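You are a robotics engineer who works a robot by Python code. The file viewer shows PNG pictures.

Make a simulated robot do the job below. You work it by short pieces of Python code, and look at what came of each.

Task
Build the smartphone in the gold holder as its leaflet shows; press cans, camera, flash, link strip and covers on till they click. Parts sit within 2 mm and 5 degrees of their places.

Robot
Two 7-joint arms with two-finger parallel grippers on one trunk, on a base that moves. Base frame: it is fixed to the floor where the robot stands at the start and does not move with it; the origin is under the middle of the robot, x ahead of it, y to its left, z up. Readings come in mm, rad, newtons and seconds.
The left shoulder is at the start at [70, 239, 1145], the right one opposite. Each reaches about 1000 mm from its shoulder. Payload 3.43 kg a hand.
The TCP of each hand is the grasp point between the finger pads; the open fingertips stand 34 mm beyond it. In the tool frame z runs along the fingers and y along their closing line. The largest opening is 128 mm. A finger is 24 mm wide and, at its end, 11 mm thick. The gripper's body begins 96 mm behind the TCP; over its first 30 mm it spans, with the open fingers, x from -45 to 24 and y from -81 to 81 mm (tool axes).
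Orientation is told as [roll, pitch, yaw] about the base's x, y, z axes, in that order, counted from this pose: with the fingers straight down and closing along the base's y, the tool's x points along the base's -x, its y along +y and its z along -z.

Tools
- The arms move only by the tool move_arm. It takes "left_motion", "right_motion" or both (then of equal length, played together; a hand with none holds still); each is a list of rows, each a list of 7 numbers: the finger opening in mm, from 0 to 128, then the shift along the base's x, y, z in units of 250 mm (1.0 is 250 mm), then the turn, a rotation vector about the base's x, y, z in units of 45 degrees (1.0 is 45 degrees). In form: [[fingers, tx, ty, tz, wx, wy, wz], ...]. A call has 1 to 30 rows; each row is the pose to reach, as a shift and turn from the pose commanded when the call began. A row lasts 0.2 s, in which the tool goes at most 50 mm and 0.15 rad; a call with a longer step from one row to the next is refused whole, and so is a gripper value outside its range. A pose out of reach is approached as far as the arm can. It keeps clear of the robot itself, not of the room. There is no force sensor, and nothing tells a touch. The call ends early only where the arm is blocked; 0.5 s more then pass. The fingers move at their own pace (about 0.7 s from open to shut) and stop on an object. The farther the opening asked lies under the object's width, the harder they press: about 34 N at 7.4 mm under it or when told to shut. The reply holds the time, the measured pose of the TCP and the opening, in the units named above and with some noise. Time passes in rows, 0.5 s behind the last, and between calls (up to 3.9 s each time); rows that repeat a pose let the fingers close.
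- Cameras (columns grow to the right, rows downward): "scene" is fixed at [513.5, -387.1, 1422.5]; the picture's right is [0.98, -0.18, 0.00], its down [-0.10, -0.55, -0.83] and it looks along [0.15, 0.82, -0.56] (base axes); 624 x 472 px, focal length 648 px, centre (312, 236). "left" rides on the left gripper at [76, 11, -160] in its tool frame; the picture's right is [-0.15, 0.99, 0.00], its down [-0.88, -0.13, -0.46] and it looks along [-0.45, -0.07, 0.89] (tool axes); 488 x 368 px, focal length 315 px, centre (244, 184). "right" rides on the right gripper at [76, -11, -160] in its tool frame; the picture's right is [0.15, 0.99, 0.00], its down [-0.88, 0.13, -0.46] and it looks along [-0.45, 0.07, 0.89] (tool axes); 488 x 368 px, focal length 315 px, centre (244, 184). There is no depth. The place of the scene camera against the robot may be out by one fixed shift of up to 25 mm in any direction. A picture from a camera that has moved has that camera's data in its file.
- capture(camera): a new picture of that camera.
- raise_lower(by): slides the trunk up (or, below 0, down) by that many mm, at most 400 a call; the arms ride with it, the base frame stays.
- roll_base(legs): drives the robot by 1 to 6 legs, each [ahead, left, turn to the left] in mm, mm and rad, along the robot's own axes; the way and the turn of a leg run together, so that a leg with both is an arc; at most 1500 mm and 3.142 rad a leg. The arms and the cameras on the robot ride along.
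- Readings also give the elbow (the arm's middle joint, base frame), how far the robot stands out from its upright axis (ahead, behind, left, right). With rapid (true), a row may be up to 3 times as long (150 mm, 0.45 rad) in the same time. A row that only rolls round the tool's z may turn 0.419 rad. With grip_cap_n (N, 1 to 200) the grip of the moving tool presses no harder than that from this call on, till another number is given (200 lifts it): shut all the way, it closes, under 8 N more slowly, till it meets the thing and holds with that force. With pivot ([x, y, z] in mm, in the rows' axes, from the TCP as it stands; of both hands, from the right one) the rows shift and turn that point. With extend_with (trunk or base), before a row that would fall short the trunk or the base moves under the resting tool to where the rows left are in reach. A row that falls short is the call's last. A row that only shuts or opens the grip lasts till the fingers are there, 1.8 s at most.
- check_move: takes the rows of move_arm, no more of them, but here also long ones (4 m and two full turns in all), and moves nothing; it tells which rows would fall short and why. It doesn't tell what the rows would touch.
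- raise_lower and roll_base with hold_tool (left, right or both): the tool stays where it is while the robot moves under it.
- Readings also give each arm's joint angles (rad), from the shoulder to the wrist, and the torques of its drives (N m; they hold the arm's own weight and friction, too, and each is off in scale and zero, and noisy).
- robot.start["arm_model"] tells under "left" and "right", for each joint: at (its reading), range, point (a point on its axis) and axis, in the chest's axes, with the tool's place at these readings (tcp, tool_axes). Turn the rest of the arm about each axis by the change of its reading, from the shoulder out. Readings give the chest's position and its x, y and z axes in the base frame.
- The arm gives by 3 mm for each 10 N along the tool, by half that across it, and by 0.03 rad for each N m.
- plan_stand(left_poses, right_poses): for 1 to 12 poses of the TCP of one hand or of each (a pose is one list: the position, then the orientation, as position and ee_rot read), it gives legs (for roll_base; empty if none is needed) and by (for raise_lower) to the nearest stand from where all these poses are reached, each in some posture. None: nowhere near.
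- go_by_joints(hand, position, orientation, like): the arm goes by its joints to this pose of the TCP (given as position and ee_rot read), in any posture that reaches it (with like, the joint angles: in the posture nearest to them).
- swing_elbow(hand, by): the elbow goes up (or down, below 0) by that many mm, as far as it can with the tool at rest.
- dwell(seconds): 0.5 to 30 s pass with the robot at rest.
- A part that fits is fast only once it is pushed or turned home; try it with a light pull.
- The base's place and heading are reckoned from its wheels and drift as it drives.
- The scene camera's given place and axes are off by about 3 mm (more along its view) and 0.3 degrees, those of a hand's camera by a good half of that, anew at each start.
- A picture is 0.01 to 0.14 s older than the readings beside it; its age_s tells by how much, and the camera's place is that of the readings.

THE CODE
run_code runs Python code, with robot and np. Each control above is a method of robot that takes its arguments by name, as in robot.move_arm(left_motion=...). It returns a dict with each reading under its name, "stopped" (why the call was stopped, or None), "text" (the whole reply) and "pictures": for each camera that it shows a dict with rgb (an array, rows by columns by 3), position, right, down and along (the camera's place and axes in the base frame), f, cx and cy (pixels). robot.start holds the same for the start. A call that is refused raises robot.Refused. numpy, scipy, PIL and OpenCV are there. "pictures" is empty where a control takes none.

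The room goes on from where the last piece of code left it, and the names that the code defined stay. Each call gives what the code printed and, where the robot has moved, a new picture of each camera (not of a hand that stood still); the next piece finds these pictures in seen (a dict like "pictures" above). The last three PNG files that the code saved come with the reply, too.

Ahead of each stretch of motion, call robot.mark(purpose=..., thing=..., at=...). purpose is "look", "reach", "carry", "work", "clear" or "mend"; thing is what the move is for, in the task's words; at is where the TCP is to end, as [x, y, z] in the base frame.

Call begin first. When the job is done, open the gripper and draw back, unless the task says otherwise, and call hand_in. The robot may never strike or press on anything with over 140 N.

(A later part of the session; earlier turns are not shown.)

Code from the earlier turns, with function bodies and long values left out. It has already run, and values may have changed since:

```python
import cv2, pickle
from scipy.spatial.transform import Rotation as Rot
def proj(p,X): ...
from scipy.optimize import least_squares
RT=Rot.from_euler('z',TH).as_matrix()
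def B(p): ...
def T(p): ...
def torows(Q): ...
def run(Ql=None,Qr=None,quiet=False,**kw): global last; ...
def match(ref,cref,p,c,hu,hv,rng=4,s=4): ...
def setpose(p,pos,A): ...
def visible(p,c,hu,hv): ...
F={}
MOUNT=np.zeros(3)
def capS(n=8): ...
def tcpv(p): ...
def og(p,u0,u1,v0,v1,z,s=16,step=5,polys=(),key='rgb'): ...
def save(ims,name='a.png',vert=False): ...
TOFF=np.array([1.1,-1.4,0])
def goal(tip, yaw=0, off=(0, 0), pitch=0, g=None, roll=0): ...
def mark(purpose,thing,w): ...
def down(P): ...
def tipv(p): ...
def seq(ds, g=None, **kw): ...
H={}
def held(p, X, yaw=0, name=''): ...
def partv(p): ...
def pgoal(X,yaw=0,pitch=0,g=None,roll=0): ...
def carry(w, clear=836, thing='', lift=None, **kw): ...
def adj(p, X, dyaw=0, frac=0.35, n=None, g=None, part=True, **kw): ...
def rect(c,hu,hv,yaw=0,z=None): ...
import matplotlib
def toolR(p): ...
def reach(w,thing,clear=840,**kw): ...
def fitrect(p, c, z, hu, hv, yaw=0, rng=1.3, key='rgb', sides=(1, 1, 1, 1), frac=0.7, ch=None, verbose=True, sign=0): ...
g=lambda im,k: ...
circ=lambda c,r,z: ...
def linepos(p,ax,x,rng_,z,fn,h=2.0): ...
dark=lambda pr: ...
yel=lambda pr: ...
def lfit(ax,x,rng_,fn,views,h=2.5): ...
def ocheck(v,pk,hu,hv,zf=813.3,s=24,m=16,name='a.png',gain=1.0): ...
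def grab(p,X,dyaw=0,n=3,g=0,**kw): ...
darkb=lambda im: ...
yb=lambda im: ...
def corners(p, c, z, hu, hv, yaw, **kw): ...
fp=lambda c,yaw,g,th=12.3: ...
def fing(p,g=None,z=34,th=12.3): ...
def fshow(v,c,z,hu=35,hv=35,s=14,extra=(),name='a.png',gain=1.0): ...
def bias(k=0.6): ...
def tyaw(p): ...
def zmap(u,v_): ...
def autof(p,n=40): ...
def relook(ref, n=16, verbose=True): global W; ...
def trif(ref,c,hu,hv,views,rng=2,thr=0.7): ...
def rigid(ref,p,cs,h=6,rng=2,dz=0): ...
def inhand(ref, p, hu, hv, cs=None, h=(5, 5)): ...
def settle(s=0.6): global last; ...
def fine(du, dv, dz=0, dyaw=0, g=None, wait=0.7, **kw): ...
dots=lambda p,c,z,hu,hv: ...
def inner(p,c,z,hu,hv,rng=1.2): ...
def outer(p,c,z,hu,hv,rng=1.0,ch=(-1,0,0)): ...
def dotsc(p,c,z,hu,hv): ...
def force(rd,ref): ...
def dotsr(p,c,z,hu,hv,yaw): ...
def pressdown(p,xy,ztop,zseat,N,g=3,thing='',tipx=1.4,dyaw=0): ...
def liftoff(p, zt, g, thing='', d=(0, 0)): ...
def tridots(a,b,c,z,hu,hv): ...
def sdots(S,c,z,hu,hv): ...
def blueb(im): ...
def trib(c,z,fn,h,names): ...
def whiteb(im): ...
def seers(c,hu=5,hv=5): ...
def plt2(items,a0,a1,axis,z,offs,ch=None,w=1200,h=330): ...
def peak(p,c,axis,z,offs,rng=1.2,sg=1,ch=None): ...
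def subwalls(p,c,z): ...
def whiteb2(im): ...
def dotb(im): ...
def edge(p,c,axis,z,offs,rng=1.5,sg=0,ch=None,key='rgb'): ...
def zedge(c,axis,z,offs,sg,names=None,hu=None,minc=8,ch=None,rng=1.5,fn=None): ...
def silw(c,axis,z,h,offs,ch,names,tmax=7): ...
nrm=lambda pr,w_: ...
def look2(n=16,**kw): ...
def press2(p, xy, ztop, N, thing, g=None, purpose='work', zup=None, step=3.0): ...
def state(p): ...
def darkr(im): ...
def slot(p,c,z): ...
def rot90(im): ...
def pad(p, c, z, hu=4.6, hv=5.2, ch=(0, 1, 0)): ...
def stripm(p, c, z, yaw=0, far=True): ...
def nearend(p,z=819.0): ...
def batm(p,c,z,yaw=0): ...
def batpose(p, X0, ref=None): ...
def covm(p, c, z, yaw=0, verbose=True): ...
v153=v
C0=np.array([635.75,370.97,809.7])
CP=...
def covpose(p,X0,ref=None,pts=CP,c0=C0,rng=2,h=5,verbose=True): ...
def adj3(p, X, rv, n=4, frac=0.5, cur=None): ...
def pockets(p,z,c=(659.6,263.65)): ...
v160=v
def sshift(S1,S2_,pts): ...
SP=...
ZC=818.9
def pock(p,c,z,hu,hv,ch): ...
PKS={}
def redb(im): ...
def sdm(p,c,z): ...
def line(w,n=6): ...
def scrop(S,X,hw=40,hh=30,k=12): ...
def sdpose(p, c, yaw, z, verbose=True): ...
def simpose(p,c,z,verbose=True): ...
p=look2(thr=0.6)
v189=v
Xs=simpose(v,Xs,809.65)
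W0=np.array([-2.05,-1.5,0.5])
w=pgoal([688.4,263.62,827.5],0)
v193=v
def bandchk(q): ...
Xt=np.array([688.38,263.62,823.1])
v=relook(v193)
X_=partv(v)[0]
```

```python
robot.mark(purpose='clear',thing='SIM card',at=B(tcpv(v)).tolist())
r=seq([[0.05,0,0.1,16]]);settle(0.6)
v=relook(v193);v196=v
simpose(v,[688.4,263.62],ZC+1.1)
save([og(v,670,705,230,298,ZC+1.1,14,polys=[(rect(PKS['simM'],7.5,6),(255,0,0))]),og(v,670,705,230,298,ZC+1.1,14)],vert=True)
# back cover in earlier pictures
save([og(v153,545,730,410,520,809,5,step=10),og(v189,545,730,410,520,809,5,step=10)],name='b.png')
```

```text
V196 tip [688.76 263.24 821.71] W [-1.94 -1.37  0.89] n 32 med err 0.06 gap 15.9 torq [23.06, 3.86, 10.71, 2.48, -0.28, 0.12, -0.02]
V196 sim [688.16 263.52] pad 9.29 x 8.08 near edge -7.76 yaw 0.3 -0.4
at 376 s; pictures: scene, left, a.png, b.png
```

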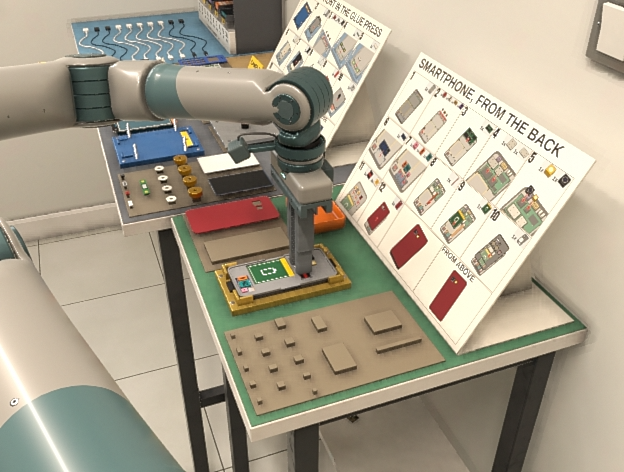

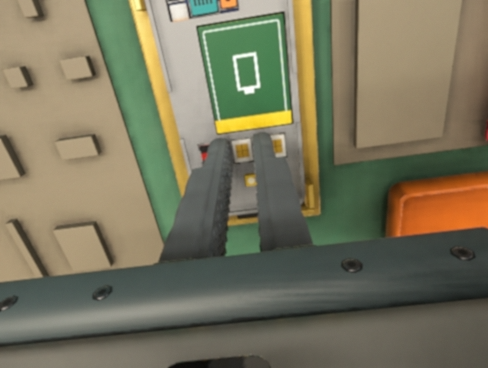

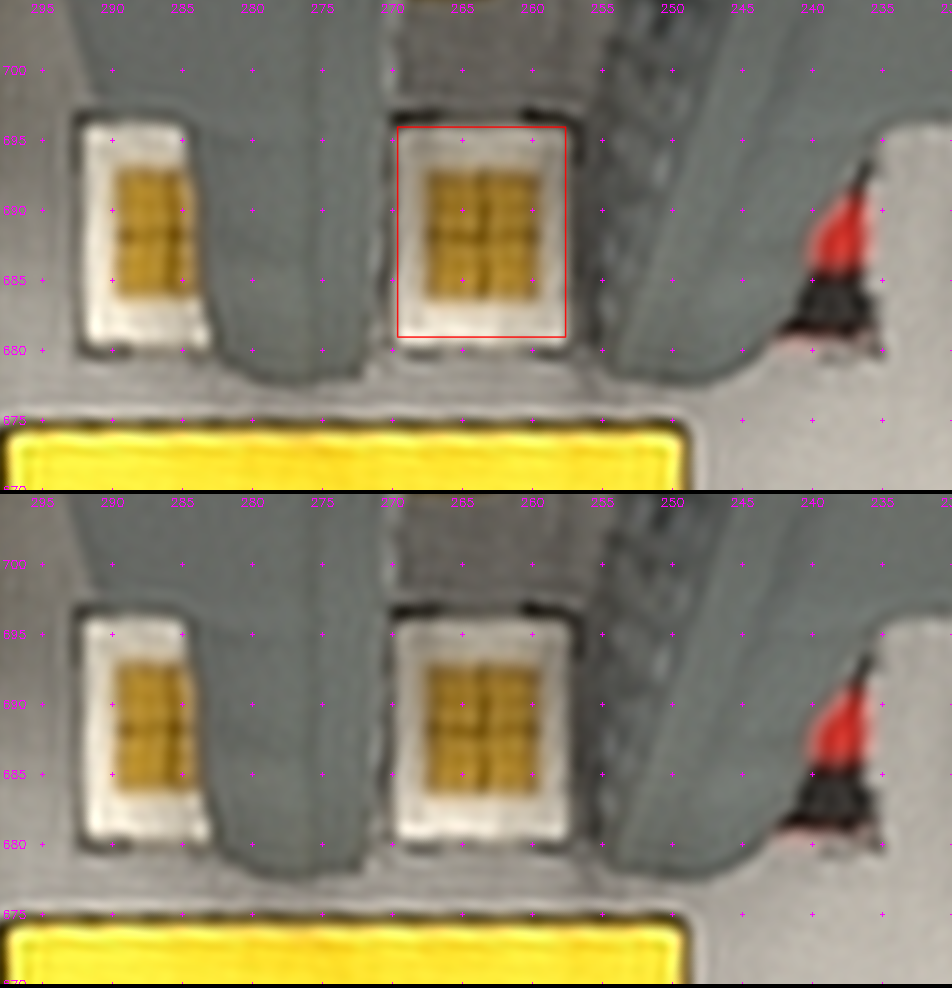

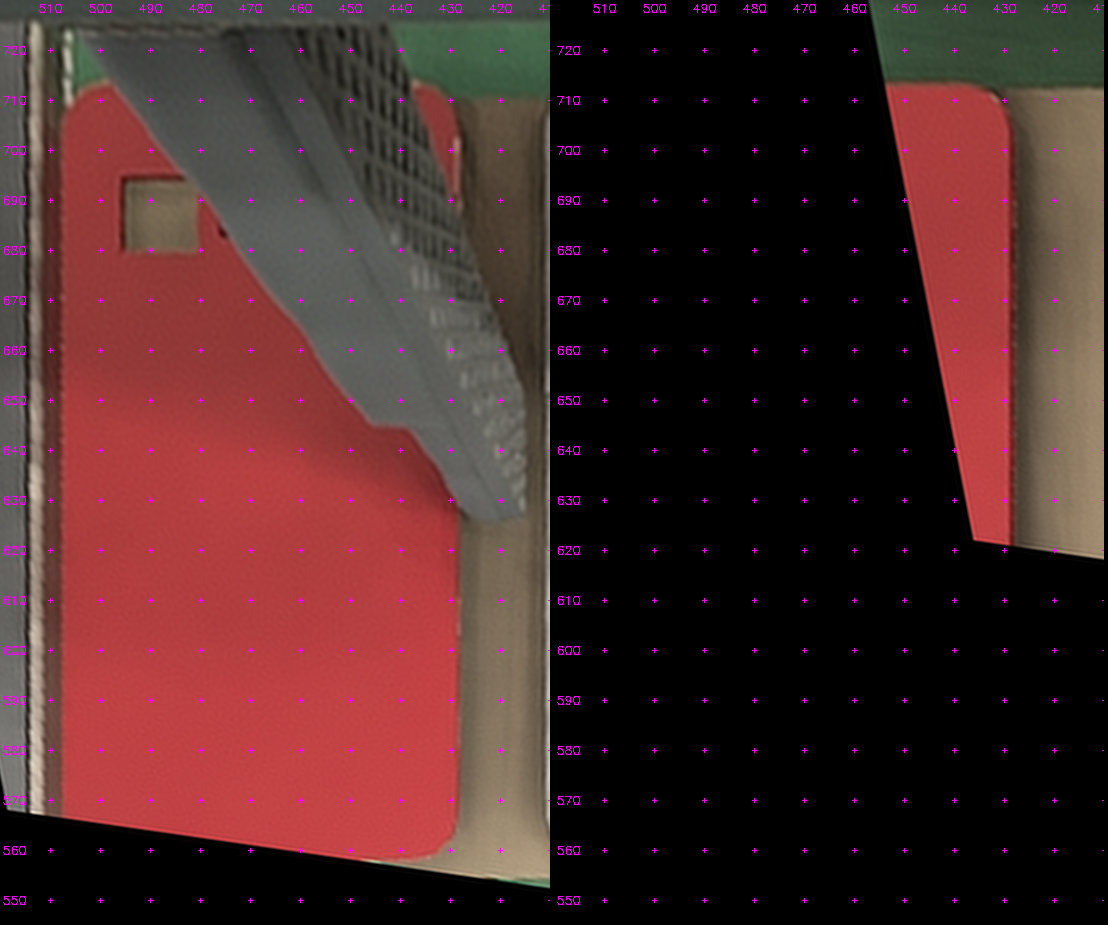

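```python
print(C0,CP)
H.clear()
W0=np.array([-2.5,-0.3,-0.2]);W=W0.copy()
w=goal([635.5,467.7,824.0],0,g=85)
Q=carry(w,838)
print(robot.check_move(left_motion=torows(Q))['text'][:200])
mark('reach','back cover',w)
r=run(Q,quiet=True,grip_cap_n=200);settle(0.6)
v=look2();v197=v
save([og(v,540,735,400,560,810,5,step=10,polys=down(fing(v)))])
```

```text
[635.75 370.97 809.7 ] [(-71, 9.5), (-71, -27), (-53, 9.5), (-53, -27), (-48, -14.5), (-48, 34), (15, -14.5), (15, 34), (28.7, 22.3), (28.7, 0.1), (28.7, -22), (51, 20.2), (51, 3)]
every row is in reach
V197 tip [635.83 466.53 823.26] W [-2.17 -1.4  -0.94] dcam [-1.25  0.49 -0.07] [-0.   -0.   -0.01] tcpread-vis [2.38 1.63 1.44] rot [-0.12 -0.   -0.02] gap 85.4
    c_flash:0.20 bandL:0.05 c_sim1:0.16
at 379 s; pictures: scene, left, a.png
```

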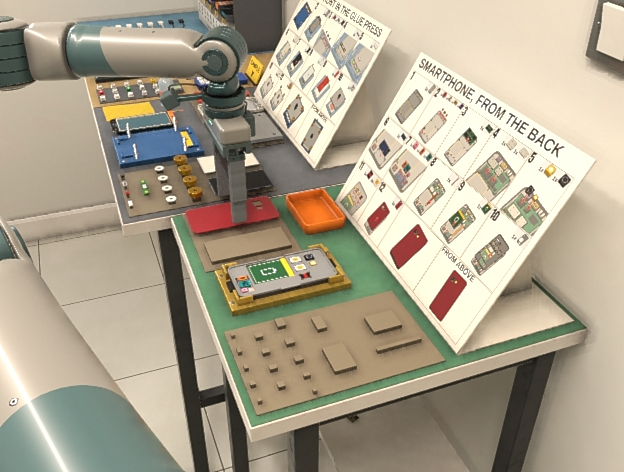

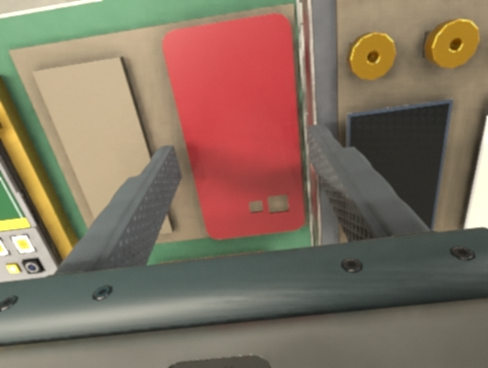

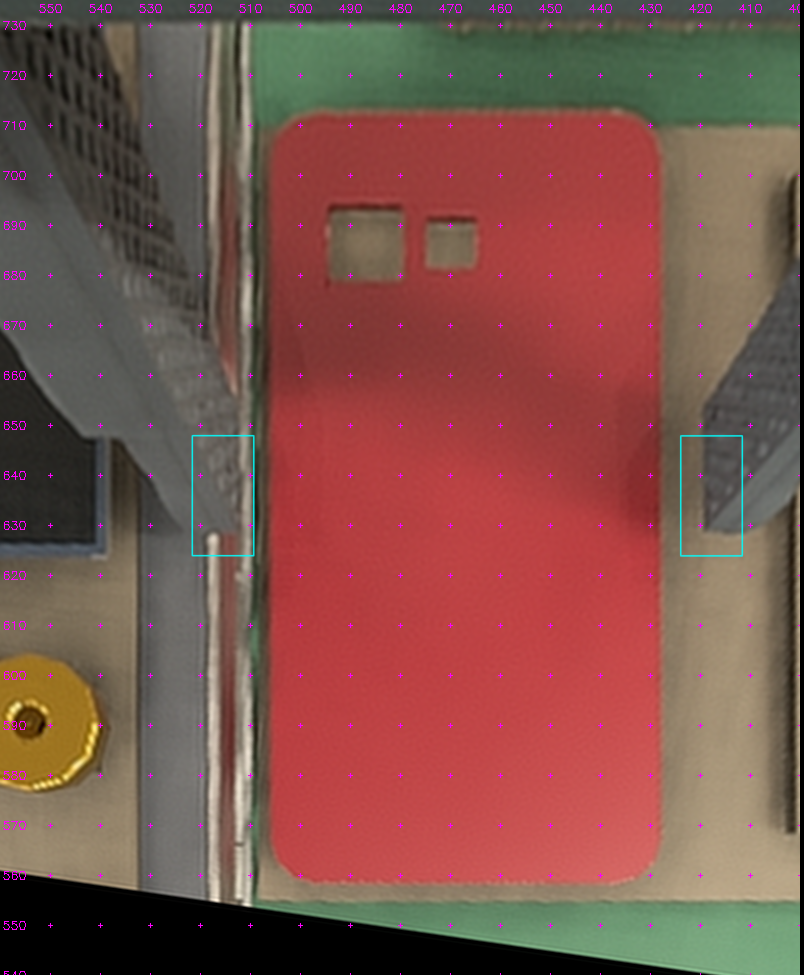

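```python
def bcm(p,c,z,yaw=0,vs=(-28,-14,0,14,28),us=(-65,-50,-35,-20,40,62),verbose=True):
    c=np.array(c[:2],float);ch=(1,-1,0);Rz=Rot.from_euler('z',yaw,degrees=True).as_matrix()[:2,:2]
    P=lambda a,b:c+Rz@[a,b]
    o={}
    def E(name,a,b,ax,sg,hw):
        X=np.r_[P(a,b),z]
        if not visible(p,X,2 if ax=='U' else hw,2 if ax=='V' else hw): return
        e,g=edge(p,X[:2],ax,z,np.linspace(-hw,hw,9),2.2,sg,ch);o.setdefault(name,[]).append((b if ax=='U' else a,float(e),float(g)))
    for b in vs: E('near',-77,b,'U',1,3);E('far',77,b,'U',-1,3)
    for a in us: E('left',a,39,'V',-1,4);E('right',a,-39,'V',1,4)
    for nm,b,h in(('cam',19.9,7.6),('fl',3,5.2)):
        E(nm+'N',50.6-h,b,'U',-1,2.5);E(nm+'L',50.6,b+h,'V',1,2.5);E(nm+'R',50.6,b-h,'V',-1,2.5)
    if verbose:
        for k,x in o.items(): print(' ',k,[(a,round(e,2)) for a,e,g in x])
    return o
o=bcm(v,(635.75,466.85),810)
m={k:np.mean([e for a,e,g in x]) for k,x in o.items()};print(m['far']-m['near'],m['left']-m['right'],(m['far']+m['near'])/2,(m['left']+m['right'])/2)
print(T(v['position']))
save([og(v,665,720,455,512,810,14),og(v,550,580,420,515,810,8)])
```

```text
near [(-28, 558.31), (-14, 558.28), (0, 558.26), (14, 558.24), (28, 558.38)]
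  far [(-28, 712.79), (-14, 712.73), (0, 712.69), (14, 712.67), (28, 712.55)]
  left [(-65, 505.83), (-50, 505.9), (-35, 505.89), (-20, 506.02), (40, 505.92), (62, 505.96)]
  right [(-65, 427.79), (-50, 427.76), (-35, 427.76), (-20, 427.79), (40, 427.64), (62, 427.68)]
  camN [(19.9, 678.78)]
  camL [(50.6, 494.27)]
  camR [(50.6, 479.19)]
  flN [(3, 681.28)]
  flL [(50.6, 474.78)]
  flR [(50.6, 464.75)]
154.39078037627564 78.18101876577566 635.4896784844751 466.8286655137417
[ 560.93  479.36 1017.23]
at 379 s; pictures: a.png
```

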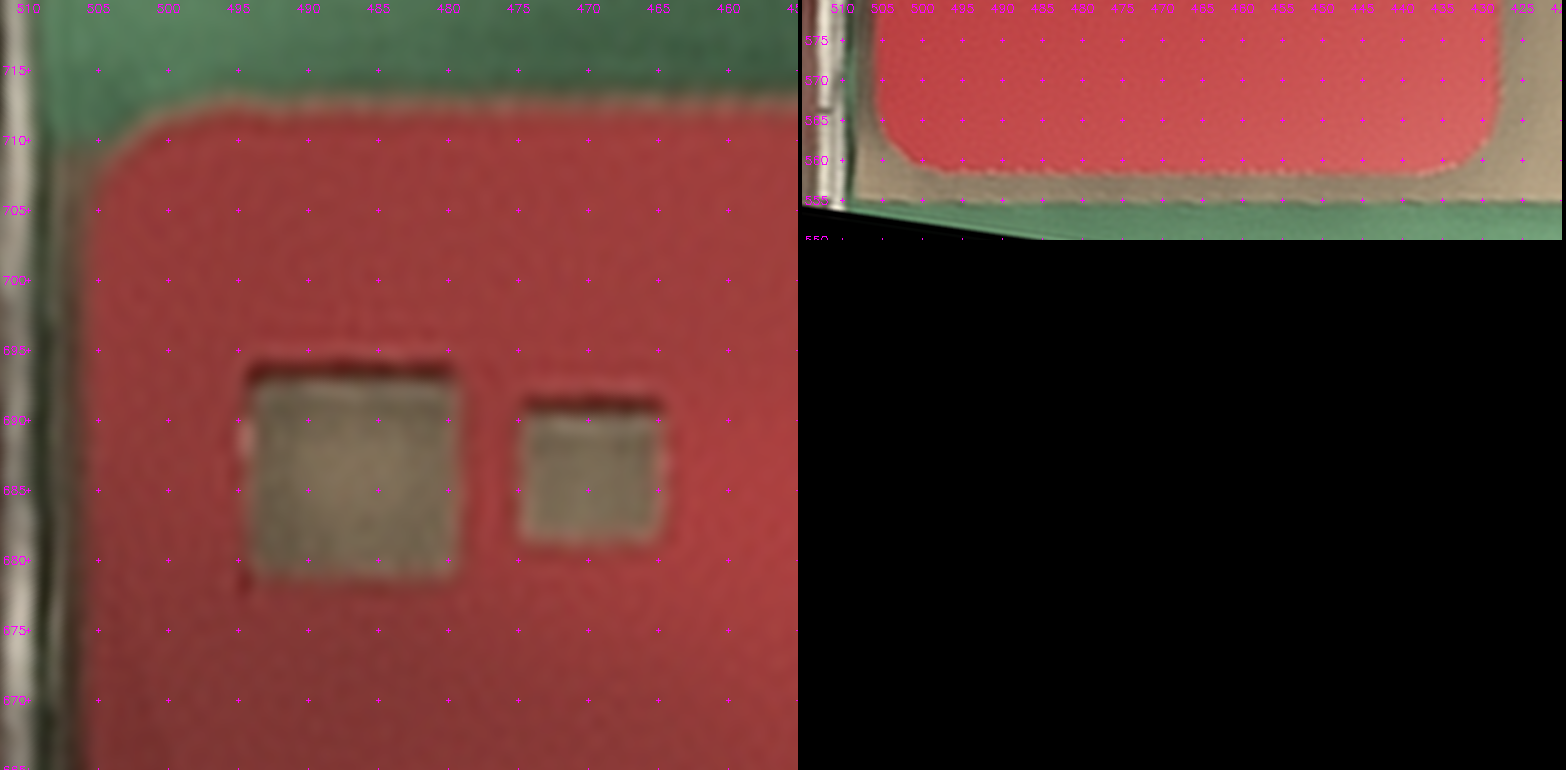

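```python
W0=np.array([-2.4,-1.1,-0.5])
X=np.array([635.3,466.86,807.0])+bias(0.5)
r=adj(v,X,0,n=6,part=False);settle(0.6)
v=relook(v197);v198=v
o=bcm(v,(635.3,466.86),810.5)
m={k:np.mean([e for a,e,g in x]) for k,x in o.items()};print(m.get('far',0)-m.get('near',0),m['left']-m['right'],(m.get('far',0)+m.get('near',0))/2,(m['left']+m['right'])/2,force(v['rd'],v197['rd']))
```

```text
V198 tip [635.45 466.77 807.7 ] W [-2.06 -1.39 -0.02] n 6 med err 0.12 gap 85.4 torq [16.28, 10.17, 11.02, 1.95, -0.09, -0.13, -0.06]
  near [(-28, 558.34), (-14, 558.26), (0, 558.26), (14, 558.31), (28, 558.34)]
  left [(-65, 505.81), (-50, 505.92), (-35, 505.95), (-20, 505.98), (40, 506.05), (62, 506.08)]
  right [(-65, 427.92), (-50, 427.87), (-35, 427.89), (-20, 427.88), (40, 427.91), (62, 427.95)]
  camN [(19.9, 678.55)]
  camL [(50.6, 494.31)]
  camR [(50.6, 479.43)]
  flN [(3, 681.1)]
  flL [(50.6, 474.84)]
  flR [(50.6, 464.92)]
-558.3027540221489 78.06048872029646 279.15137701107443 466.9341666263983 [ 0.29 -0.27 -0.26]
at 381 s; pictures: scene, left
```

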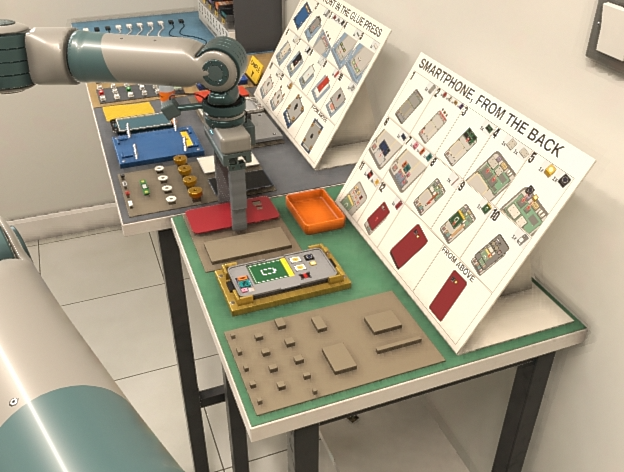

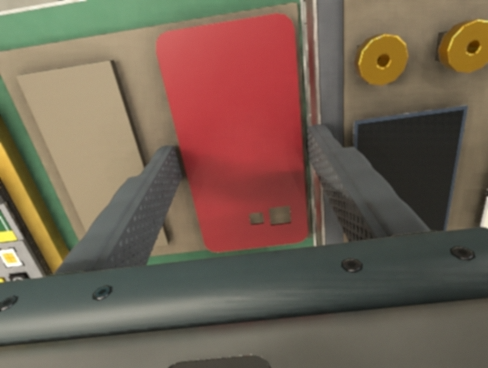

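```python
r=seq([[0,0,0,81],[0,0,0,74.5]],grip_cap_n=10);settle(0.6)
v=relook(v197);v199=v
o=bcm(v,(635.3,466.86),810.5)
m={k:np.mean([e for a,e,g in x]) for k,x in o.items()};print(m['left']-m['right'],(m['left']+m['right'])/2,force(v['rd'],v197['rd']),tyaw(v))
```

```text
V199 tip [635.58 466.69 807.51] W [-1.89 -1.64 -0.21] n 5 med err 0.07 gap 77.4 torq [15.48, 9.68, 10.53, 1.82, -0.05, -0.15, -0.06]
  near [(-28, 558.25), (-14, 558.16), (0, 558.2), (14, 558.19), (28, 558.23)]
  left [(-65, 505.99), (-50, 506.13), (-35, 506.05), (-20, 506.13), (40, 506.14), (62, 506.14)]
  right [(-65, 428.0), (-50, 427.97), (-35, 427.97), (-20, 427.98), (40, 427.94), (62, 428.01)]
  camN [(19.9, 679.08)]
  camL [(50.6, 494.24)]
  camR [(50.6, 479.46)]
  flN [(3, 681.39)]
  flL [(50.6, 474.73)]
  flR [(50.6, 464.96)]
78.11895601436481 467.0370710353272 [ 0.36 -0.15  1.31] 0.016470509710340447
at 383 s; pictures: scene, left
```

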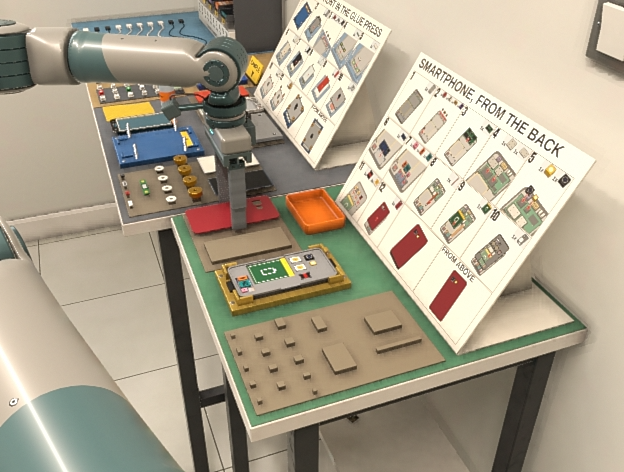

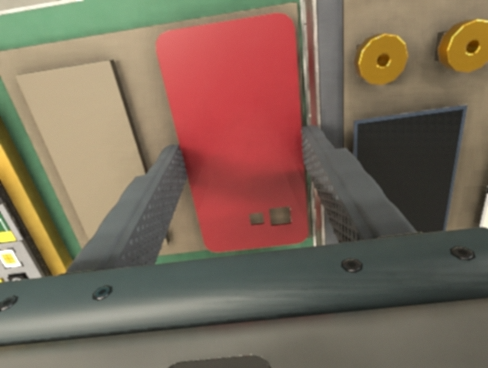

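```python
held(v,[635.27,467.04,810.5],0,'back');H['size']=(77,39)
for k in F:
    if k.startswith(('w_','band','c_')): F[k]['alive']=False
W0=np.array([-2.4,-1.1,0.1]);W=W0.copy()
w=pgoal([659.7,263.6,830.5],0)
mark('carry','back cover',w)
r=run(carry(w,838,lift=10),quiet=True);settle(0.7)
v=look2();v200=v
X_,e_=partv(v)[:2];print(X_,e_,tyaw(v))
o=bcm(v,X_,X_[2])
save([og(v,555,765,200,330,823,5,step=10,polys=[(rect((659.7,263.6),77,39),(0,255,0))]),og(v160,555,765,200,330,823,5,step=10,polys=[(rect((659.7,263.6),77,39),(0,255,0))])])
```

```text
in hand at [ 0.32  0.37 31.01]
V200 tip [660.08 263.03 827.57] W [-2.34 -1.14  0.16] dcam [-0.41  2.9  -0.41] [ 0.01  0.   -0.  ] tcpread-vis [2.61 0.15 0.23] rot [-0.28 -0.01 -0.06] gap 77.4
    st_canL:0.12 st_canS:0.08
[659.77 263.41 830.56] [-0.53 -0.21 -0.08] -0.06366140352897512
  near [(-28, 582.67), (-14, 582.74), (0, 582.7), (14, 582.82), (28, 582.86)]
  left [(-65, 302.42), (-50, 302.19), (-35, 302.2), (-20, 302.27), (40, 302.23), (62, 302.36)]
  right [(-65, 224.48), (-50, 224.63), (-35, 224.56), (-20, 224.47), (40, 224.38), (62, 224.19)]
  camN [(19.9, 704.17)]
  camL [(50.6, 290.56)]
  camR [(50.6, 276.14)]
  flN [(3, 706.29)]
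  flL [(50.6, 270.74)]
  flR [(50.6, 261.5)]
at 387 s; pictures: scene, left, a.png
```

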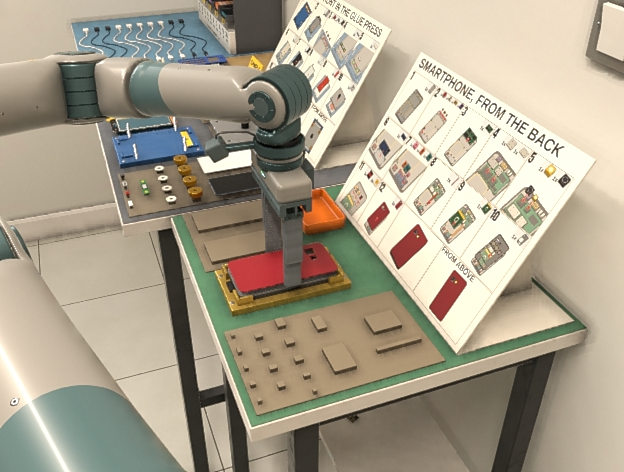

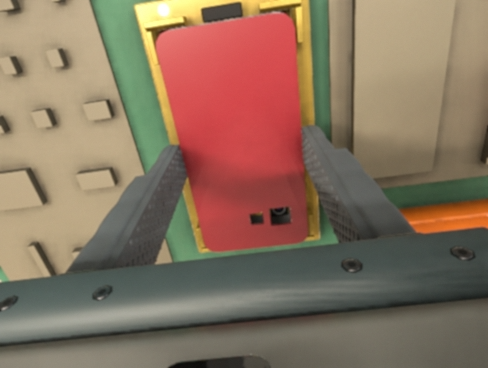

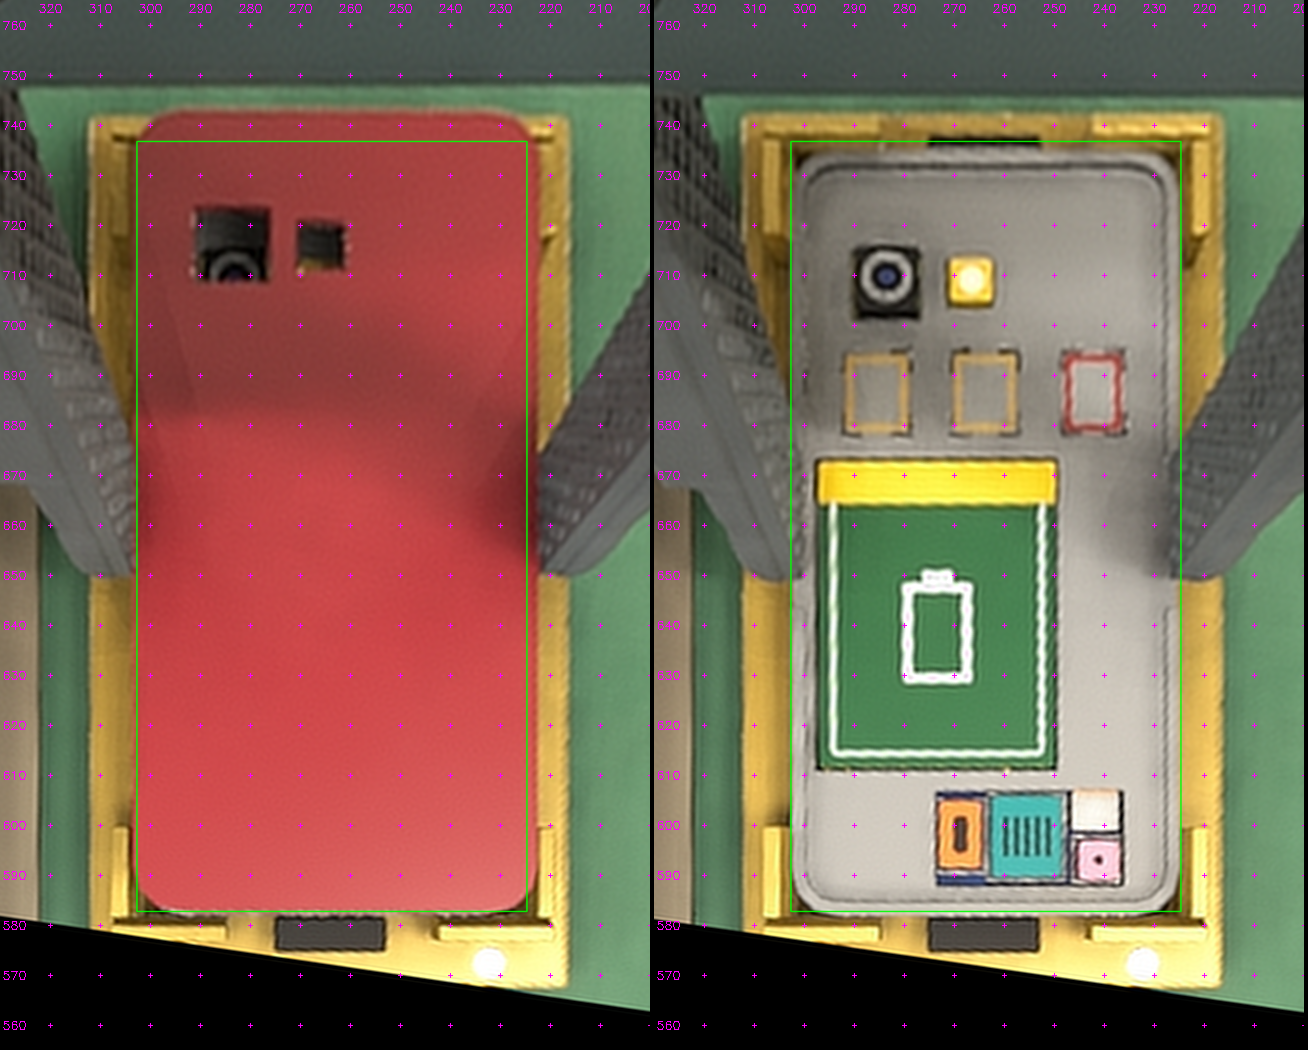

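```python
p=relook(v160,n=24);v201=p;v=p
X_,e_=partv(v)[:2];print(X_,e_,tyaw(v))
o=bcm(v,X_,X_[2])
for q in(v160,v):
    print(q['name'],'posts',[round(float(edge(q,(590,vv_),'V',823,np.linspace(-4,4,5),1.6,sg,(1,1,0))[0]),2) for vv_,sg in((307.7,-1),(219.5,1))],'clamp',[round(float(edge(q,(578.5,vv_),'V',815,np.linspace(-1,1,3),1.6,sg,(1,1,0))[0]),2) for vv_,sg in((274.7,1),(252,-1))],round(float(edge(q,(574.5,263),'U',815,np.linspace(-6,6,7),1.6,-1,(1,1,0))[0]),2), 'far',round(float(edge(q,(752,307),'U',810,np.linspace(-2,2,5),2.5,-1,(1,0,0))[0]),2),round(float(edge(q,(752,218),'U',810,np.linspace(-2,2,5),2.5,-1,(1,0,0))[0]),2))
print('mid cover near',[round(float(edge(v160,(582.7,vv_),'U',821.4,np.linspace(-2,2,5),1.6,1,(0,0,1))[0]),2) for vv_ in(240,250,262,280,290)])
print('mid cover sides',[[round(float(edge(v160,(uu,vv_),'V',821.4,np.linspace(-4,4,5),1.6,sg,(-1,0,1))[0]),2) for uu in(610,630,700,710)] for vv_,sg in((302.6,-1),(224.6,1))])
```

```text
Traceback (most recent call last):
  File "code273", line 1, in <module>
    p=relook(v160,n=24);v201=p;v=p
  File "code61", line 40, in relook
    d=least_squares(lambda d:np.r_[e_(d).ravel()/0.3,d[:3]/0.8,d[3:]/0.08],d).x;d=least_squares(res,d).x
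      ~~~~~~~~~~~~~^^^^^^^^^^^^^^^^^^^^^^^^^^^^^^^^^^^^^^^^^^^^^^^^^^^^^^^^^^
  File "code61", line 40, in <lambda>
    d=least_squares(lambda d:np.r_[e_(d).ravel()/0.3,d[:3]/0.8,d[3:]/0.08],d).x;d=least_squares(res,d).x
                                   ~~^^^
  File "code61", line 35, in e_
    c=(X-pos1-d[:3])@(Rot.from_rotvec(np.radians(d[3:])).as_matrix()@A1)
       ~^~~~~
ValueError: operands could not be broadcast together with shapes (0,) (3,)
at 387 s; pictures: none, as the robot has not moved
```

```python
def refine(p,ref,Xs=None,thr=0.8,h=4):
    global W
    A1=p['A0']@Rot.from_rotvec(np.radians(MOUNT)).as_matrix();pos1=p['position'].copy();d=np.r_[0,0,0,p['d'][3:]]
    Xs=autof(ref) if Xs is None else Xs
    for it in range(2):
        X=[];uv=[]
        for x in Xs:
            x=np.array(x,float)
            if not visible(p,x,h,h): continue
            q=match(ref,x,p,x,h,h,2)
            if q and q[1]>thr: X.append(B(x));uv.append(q[0])
        if len(X)<3: print('few',len(X),len(Xs));return p
        X=np.array(X);uv=np.array(uv)
        def e_(d):
            c=(X-pos1-d[:3])@(Rot.from_rotvec(np.radians(d[3:])).as_matrix()@A1)
            return np.array([244,184])+p['f']*c[:,:2]/c[:,2:]-uv
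        def res(d):
            e=e_(d)/0.1;n=np.linalg.norm(e,axis=1,keepdims=True)+1e-9;e=e*np.sqrt(4*np.log1p(n**2/4))/n
            return np.r_[e.ravel(),d[:3]/1.0,d[3:]/0.08]
        d=least_squares(lambda d:np.r_[e_(d).ravel()/0.3,d[:3]/1.0,d[3:]/0.08],d).x;d=least_squares(res,d).x
        setpose(p,pos1+d[:3],Rot.from_rotvec(np.radians(d[3:])).as_matrix()@A1)
    p['d']=np.r_[p['position']-p['pos0'],d[3:]]
    W=tcpv(p)-T(p['cmd']['p']+p['cmd']['R']@TOFF)
    print(p['name'],'tip',tipv(p),'W',W,'n',len(X),'med err %.2f'%np.median(np.linalg.norm(e_(d),axis=1)),'shift',T(d[:3]))
    print([T(x).round(0)[:2].tolist() for x in X])
    return p
v=v200
Hs=dict(H);H.clear();XS=[x for x in autof(v160,120) if not(abs(x[0]-660)<83 and abs(x[1]-263.6)<45)];H.update(Hs)
print(len(XS))
refine(v,v160,XS)
X_,e_=partv(v)[:2];print(X_,e_,tyaw(v))
o=bcm(v,X_,X_[2])
def holdchk(q):
    print(q['name'],'posts',[round(float(edge(q,(590,vv_),'V',823,np.linspace(-4,4,5),1.6,sg,(1,1,0))[0]),2) for vv_,sg in((307.7,-1),(219.5,1))],'clamp',[round(float(edge(q,(578.5,vv_),'V',815,np.linspace(-1,1,3),1.6,sg,(1,1,0))[0]),2) for vv_,sg in((274.7,1),(252,-1))],round(float(edge(q,(574.5,263),'U',815,np.linspace(-6,6,7),1.6,-1,(1,1,0))[0]),2), 'far',round(float(edge(q,(752,307),'U',810,np.linspace(-2,2,5),2.5,-1,(1,0,0))[0]),2),round(float(edge(q,(752,218),'U',810,np.linspace(-2,2,5),2.5,-1,(1,0,0))[0]),2))
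holdchk(v160);holdchk(v)
print('mid cover near',[round(float(edge(v160,(582.7,vv_),'U',821.4,np.linspace(-2,2,5),1.6,1,(0,0,1))[0]),2) for vv_ in(240,250,262,280,290)])
print('mid cover sides',[[round(float(edge(v160,(uu,vv_),'V',821.4,np.linspace(-4,4,5),1.6,sg,(-1,0,1))[0]),2) for uu in(610,630,700,710)] for vv_,sg in((302.6,-1),(224.6,1))])
```

```text
23
V200 tip [660.02 263.41 828.28] W [-2.43 -0.77  0.87] n 14 med err 0.11 shift [-0.2   0.33  0.66]
[[580.0, 217.0], [583.0, 130.0], [687.0, 102.0], [668.0, 160.0], [618.0, 135.0], [617.0, 177.0], [629.0, 135.0], [629.0, 178.0], [725.0, 74.0], [658.0, 99.0], [666.0, 138.0], [616.0, 127.0], [616.0, 163.0], [631.0, 163.0]]
[659.7  263.79 831.27] [-0.51 -0.25 -0.08] -0.06137836601174642
  near [(-28, 582.61), (-14, 582.67), (0, 582.64), (14, 582.75), (28, 582.79)]
  left [(-65, 302.79), (-50, 302.57), (-35, 302.58), (-20, 302.65), (40, 302.62), (62, 302.76)]
  right [(-65, 224.88), (-50, 225.02), (-35, 224.96), (-20, 224.86), (40, 224.77), (62, 224.57)]
  camN [(19.9, 704.12)]
  camL [(50.6, 290.95)]
  camR [(50.6, 276.53)]
  flN [(3, 706.25)]
  flL [(50.6, 271.13)]
  flR [(50.6, 261.88)]
V160 posts [308.11, 219.39] clamp [275.38, 251.97] 574.01 far 752.78 752.68
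V200 posts [308.04, 219.45] clamp [275.52, 252.05] 574.1 far 752.62 752.46
mid cover near [581.86, 581.98, 581.58, 581.88, 581.74]
mid cover sides [[302.87, 302.89, 303.22, 303.26], [224.4, 224.39, 224.26, 224.12]]
at 387 s; pictures: none, as the robot has not moved
```

```python
W0=np.array([-2.3,-1.0,0.6])
Xt=np.array([659.7,263.62,823.9])
r=adj3(v,Xt+bias(0.5),[0.4,0.2,0.05]);settle(0.7)
v=look2(verbose=False);refine(v,v160,XS);v202=v
X_,e_=partv(v)[:2];print(X_,e_,tyaw(v),force(v['rd'],v200['rd']))
o=bcm(v,X_,X_[2]);holdchk(v)
save([og(v,565,755,205,322,X_[2],5,step=10,polys=[(rect((659.7,263.6),77,39),(0,255,0))]),og(v,695,725,255,297,X_[2],14)])
```

```text
V202 tip [660.29 262.98 821.04] W [-1.95 -1.3   0.87] n 14 med err 0.08 shift [-0.06  0.27  0.2 ]
[[580.0, 217.0], [687.0, 102.0], [668.0, 160.0], [618.0, 135.0], [617.0, 177.0], [727.0, 218.0], [629.0, 135.0], [629.0, 178.0], [725.0, 74.0], [658.0, 99.0], [666.0, 138.0], [616.0, 127.0], [616.0, 163.0], [631.0, 163.0]]
[659.99 263.32 824.04] [ 0.11  0.19 -0.07] -0.05743824636106985 [-1.21  0.84  1.24]
  near [(-28, 582.99), (-14, 583.01), (0, 582.98), (14, 583.05), (28, 583.05)]
  left [(-65, 302.51), (-50, 302.21), (-35, 302.22), (-20, 302.27), (40, 302.15), (62, 302.19)]
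  right [(-65, 223.97), (-50, 224.59), (-35, 224.5), (-20, 224.48), (40, 224.43), (62, 224.15)]
  camN [(19.9, 703.85)]
  camL [(50.6, 290.42)]
  camR [(50.6, 275.96)]
  flN [(3, 705.57)]
  flL [(50.6, 271.17)]
  flR [(50.6, 261.18)]
V202 posts [308.17, 219.31] clamp [275.45, 252.02] 574.13 far 753.02 752.68
at 388 s; pictures: scene, left, a.png
```

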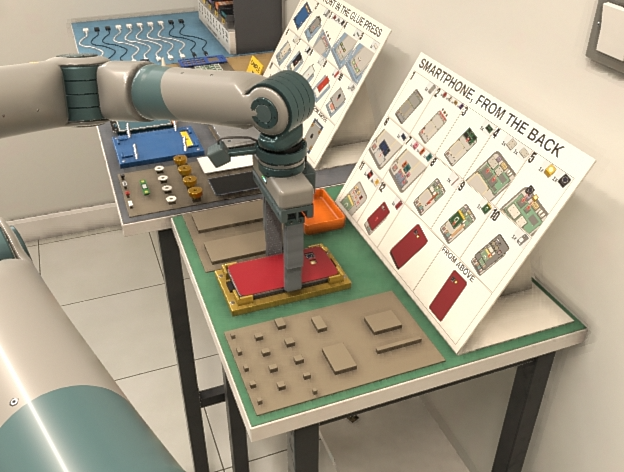

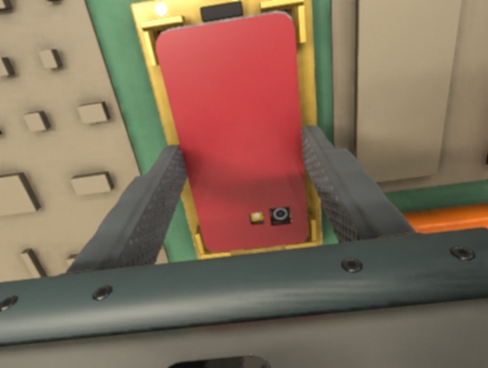

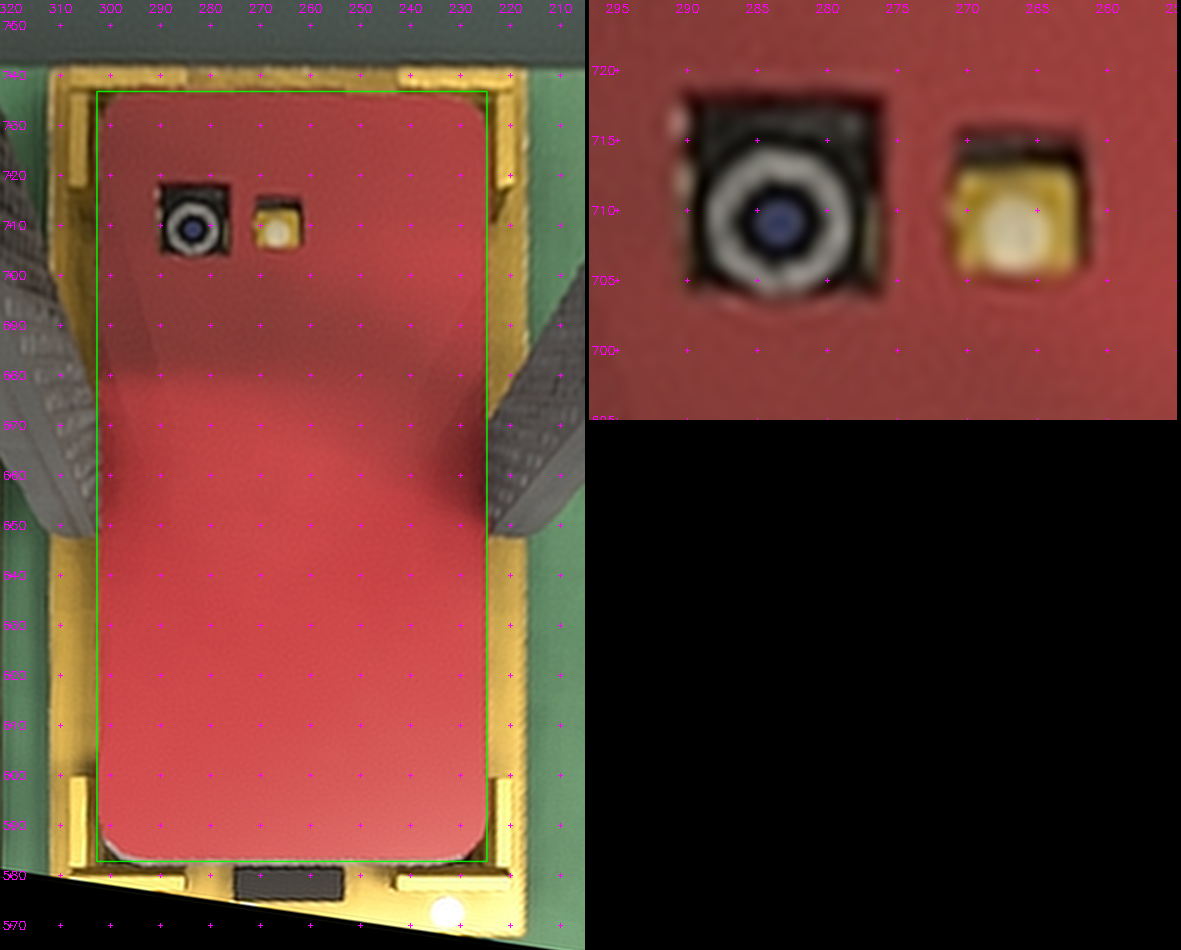

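```python
r=seq([[-0.35,0.25,0],[-0.4,0.3,-0.5],[-0.4,0.3,-1.2]]);settle(0.6)
v=look2(verbose=False);refine(v,v160,XS);v203=v
X_,e_=partv(v)[:2];print(X_,e_,tyaw(v),force(v['rd'],v200['rd']))
o=bcm(v,X_,X_[2]);holdchk(v)
```

```text
V203 tip [659.51 263.41 820.28] W [-2.35 -0.96  1.31] n 14 med err 0.08 shift [0.09 0.41 0.38]
[[580.0, 217.0], [687.0, 102.0], [668.0, 160.0], [618.0, 135.0], [617.0, 177.0], [727.0, 218.0], [629.0, 135.0], [629.0, 178.0], [725.0, 74.0], [658.0, 99.0], [666.0, 138.0], [616.0, 127.0], [616.0, 163.0], [631.0, 163.0]]
[659.22 263.77 823.27] [-0.24  0.14 -0.06] -0.04324200754989669 [-1.52  1.29  1.68]
  near [(-28, 581.95), (-14, 582.16), (0, 581.83), (14, 582.22), (28, 582.14)]
  left [(-65, 302.83), (-50, 302.63), (-35, 302.67), (-20, 302.7), (40, 302.64), (62, 302.77)]
  right [(-65, 224.52), (-50, 224.86), (-35, 224.79), (-20, 224.77), (40, 224.64), (62, 224.34)]
  camN [(19.9, 703.36)]
  camL [(50.6, 290.98)]
  camR [(50.6, 276.25)]
  flN [(3, 704.93)]
  flL [(50.6, 271.54)]
  flR [(50.6, 261.49)]
V203 posts [308.25, 218.07] clamp [275.54, 252.06] 574.02 far 751.4 751.49
at 390 s; pictures: scene
```

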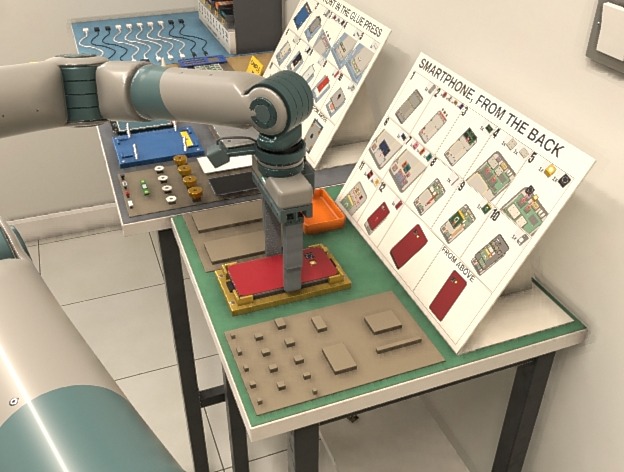

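```python
robot.mark(purpose='clear',thing='back cover',at=B(tcpv(v)).tolist())
r=seq([[0,0,0,83.5]],grip_cap_n=200);settle(0.6)
v=look2(verbose=False);refine(v,v160,XS);v204=v
o=bcm(v,(659.3,263.7),823.4);holdchk(v)
Sb=capS(24)
print(SP)
im,P=scrop(Sb,[660,263,820],72,40,8)
save([im,og(v,695,725,255,297,823.4,14)],vert=True)
```

```text
V204 tip [659.69 262.09 819.26] W [-2.25 -2.48  0.29] n 13 med err 0.10 shift [ 0.07  0.33 -0.19]
[[580.0, 217.0], [687.0, 102.0], [668.0, 160.0], [618.0, 135.0], [617.0, 177.0], [727.0, 218.0], [629.0, 135.0], [629.0, 178.0], [725.0, 74.0], [658.0, 99.0], [666.0, 138.0], [616.0, 127.0], [616.0, 163.0]]
  near [(-28, 581.77), (-14, 582.0), (0, 581.64), (14, 581.99), (28, 581.97)]
  left [(-65, 302.68), (-50, 302.54), (-35, 302.51), (-20, 302.52), (40, 302.49), (62, 302.64)]
  right [(-65, 224.64), (-50, 225.01), (-35, 224.96), (-20, 224.92), (40, 224.83), (62, 224.49)]
  camN [(19.9, 702.83)]
  camL [(50.6, 290.95)]
  camR [(50.6, 276.28)]
  flN [(3, 704.39)]
  flL [(50.6, 271.58)]
  flR [(50.6, 261.58)]
V204 posts [308.09, 219.08] clamp [275.43, 252.01] 574.02 far 751.18 750.78
[('nearL rim', (606, 302, 822), 7, 4), ('nearR rim', (622, 229, 821), 12, 4), ('nearEnd', (584, 268, 822), 3, 8), ('farL', (728, 297, 822), 5, 5), ('farR', (706, 230, 821), 7, 4), ('farEnd', (733, 262, 822), 3, 12), ('sd', (693, 242, 820), 5, 8)]
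at 391 s; pictures: scene, left, a.png
```

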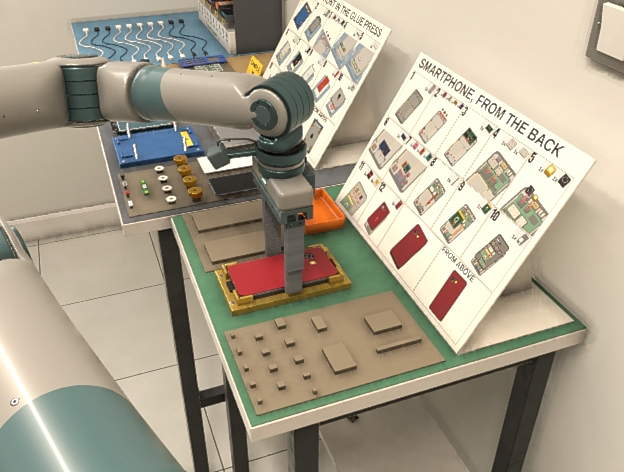

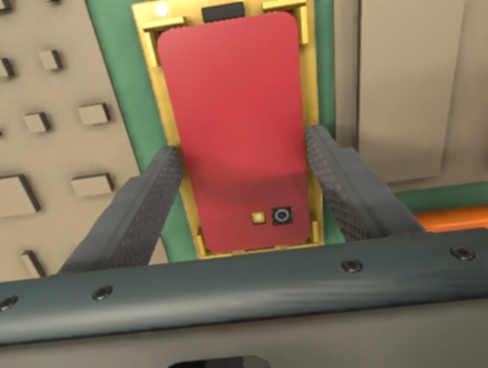

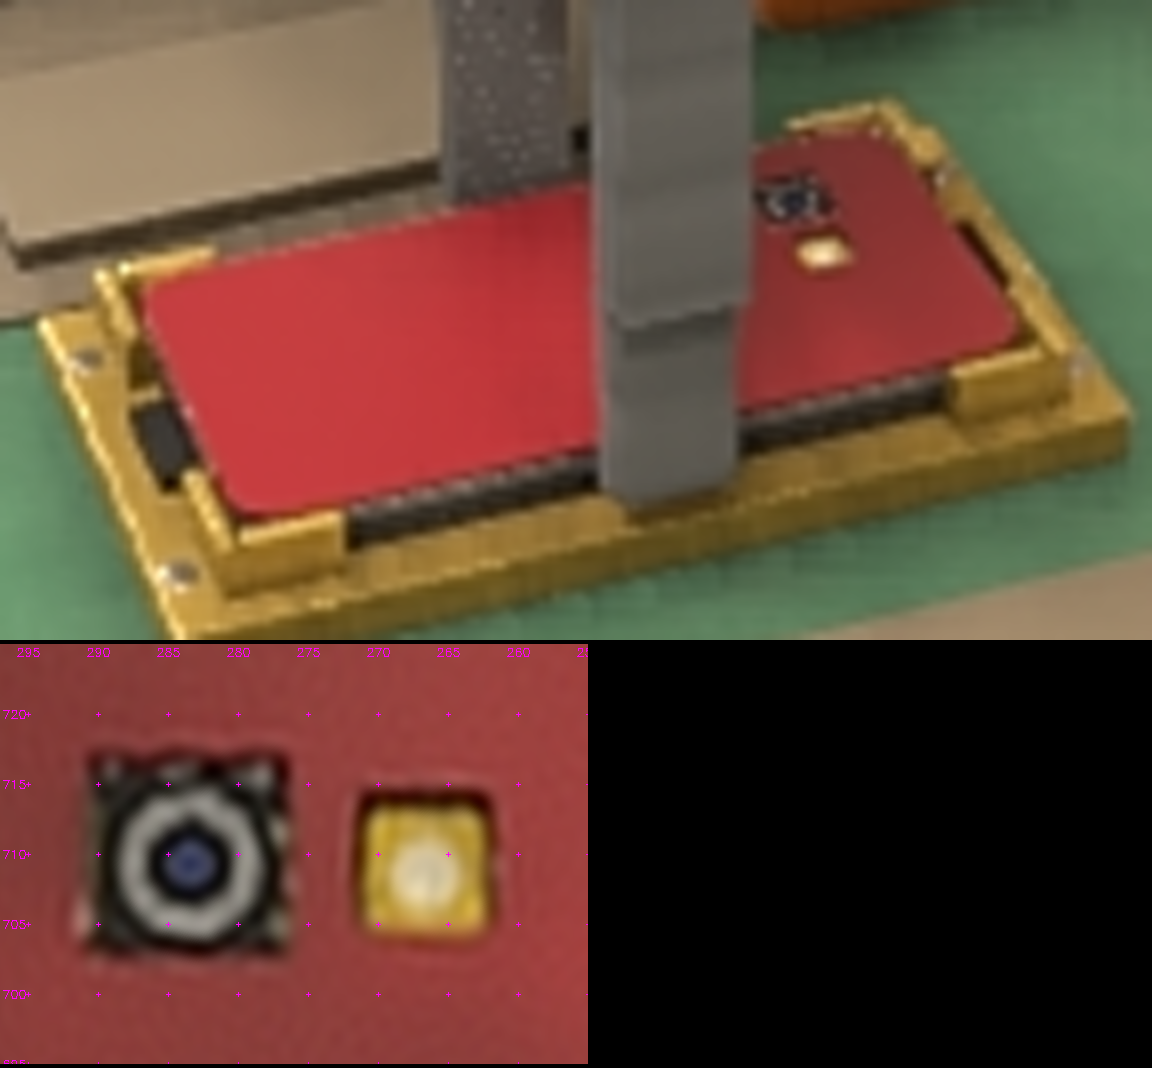

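```python
H.clear()
W0=np.array([-2.3,-1.3,0.4])
r=pressdown(v,(659.4,263.6+bias(0.5)[1]),824.3,821.9,40,g=30,thing='back cover',tipx=0.8)
v=look2(verbose=False);refine(v,v160,XS);v205=v
print(force(v['rd'],v204['rd']),v['gap'])
Sp=capS(24)
BP=[('nearL',(588,296,823),7,7),('nearR',(590,231,823),7,7),('nearEnd',(584,263,823),3,10),('Rside',(622,226,823),12,3),('Lside',(618,302,823),10,3),('farR',(729,231,823),6,6),('farEnd',(735,262,823),3,12),('farL',(729,296,823),6,6),('Rside2',(704,226,823),8,3)]
sshift(Sb,Sp,BP)
```

```text
V205 tip [660.09 263.4  823.49] W [-1.84 -2.02 20.59] n 13 med err 0.06 shift [ 0.04 -0.07  0.1 ]
[[580.0, 217.0], [687.0, 102.0], [668.0, 160.0], [618.0, 135.0], [617.0, 177.0], [629.0, 135.0], [629.0, 178.0], [725.0, 74.0], [658.0, 99.0], [666.0, 138.0], [616.0, 127.0], [616.0, 163.0], [631.0, 163.0]]
[-2.43  3.58 41.98] 29.6
nearL (0.97, [0.15, 0.07]); nearR (0.97, [0.19, -0.06]); nearEnd (0.9, [-0.01, -0.38]); Rside (0.92, [0.68, -0.16]); Lside (0.86, [0.94, -0.27]); farR (0.97, [-0.11, -0.05]); farEnd (0.99, [-0.13, -0.12]); farL (0.63, [0.1, -0.27]); Rside2 (0.96, [0.3, -0.06]);
at 395 s; pictures: scene, left
```

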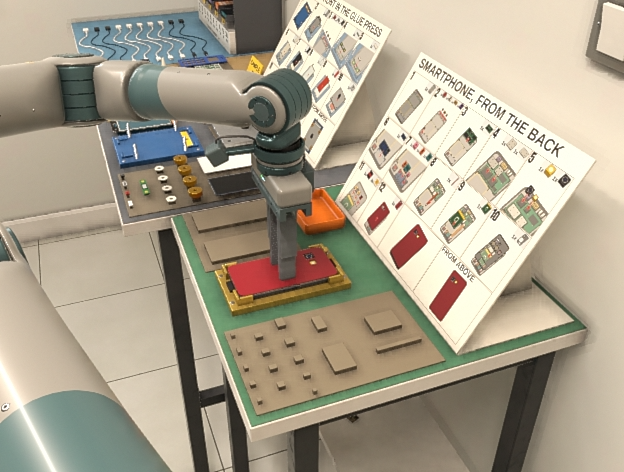

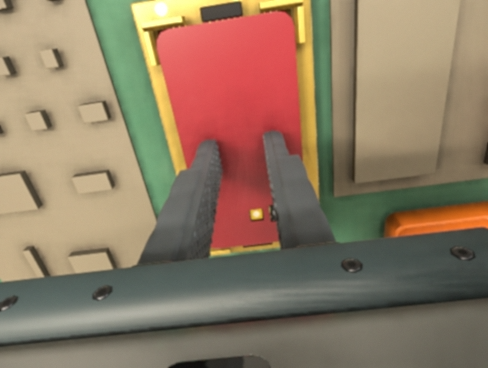

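```python
def side(S,V0,us,zs):
    X=np.array([[[u,V0,z] for u in us] for z in zs])@RT.T
    uv=(proj(S,X)-0.5).astype(np.float32)
    return cv2.remap(S['rgb'].astype(np.float32),uv[...,0],uv[...,1],cv2.INTER_LANCZOS4).mean(1)
import matplotlib;matplotlib.use('Agg');import matplotlib.pyplot as plt
```

```text
Traceback (most recent call last):
  File "code279", line 5, in <module>
    import matplotlib;matplotlib.use('Agg');import matplotlib.pyplot as plt
    ^^^^^^^^^^^^^^^^^
ModuleNotFoundError: No module named 'matplotlib'
at 395 s; pictures: none, as the robot has not moved
```

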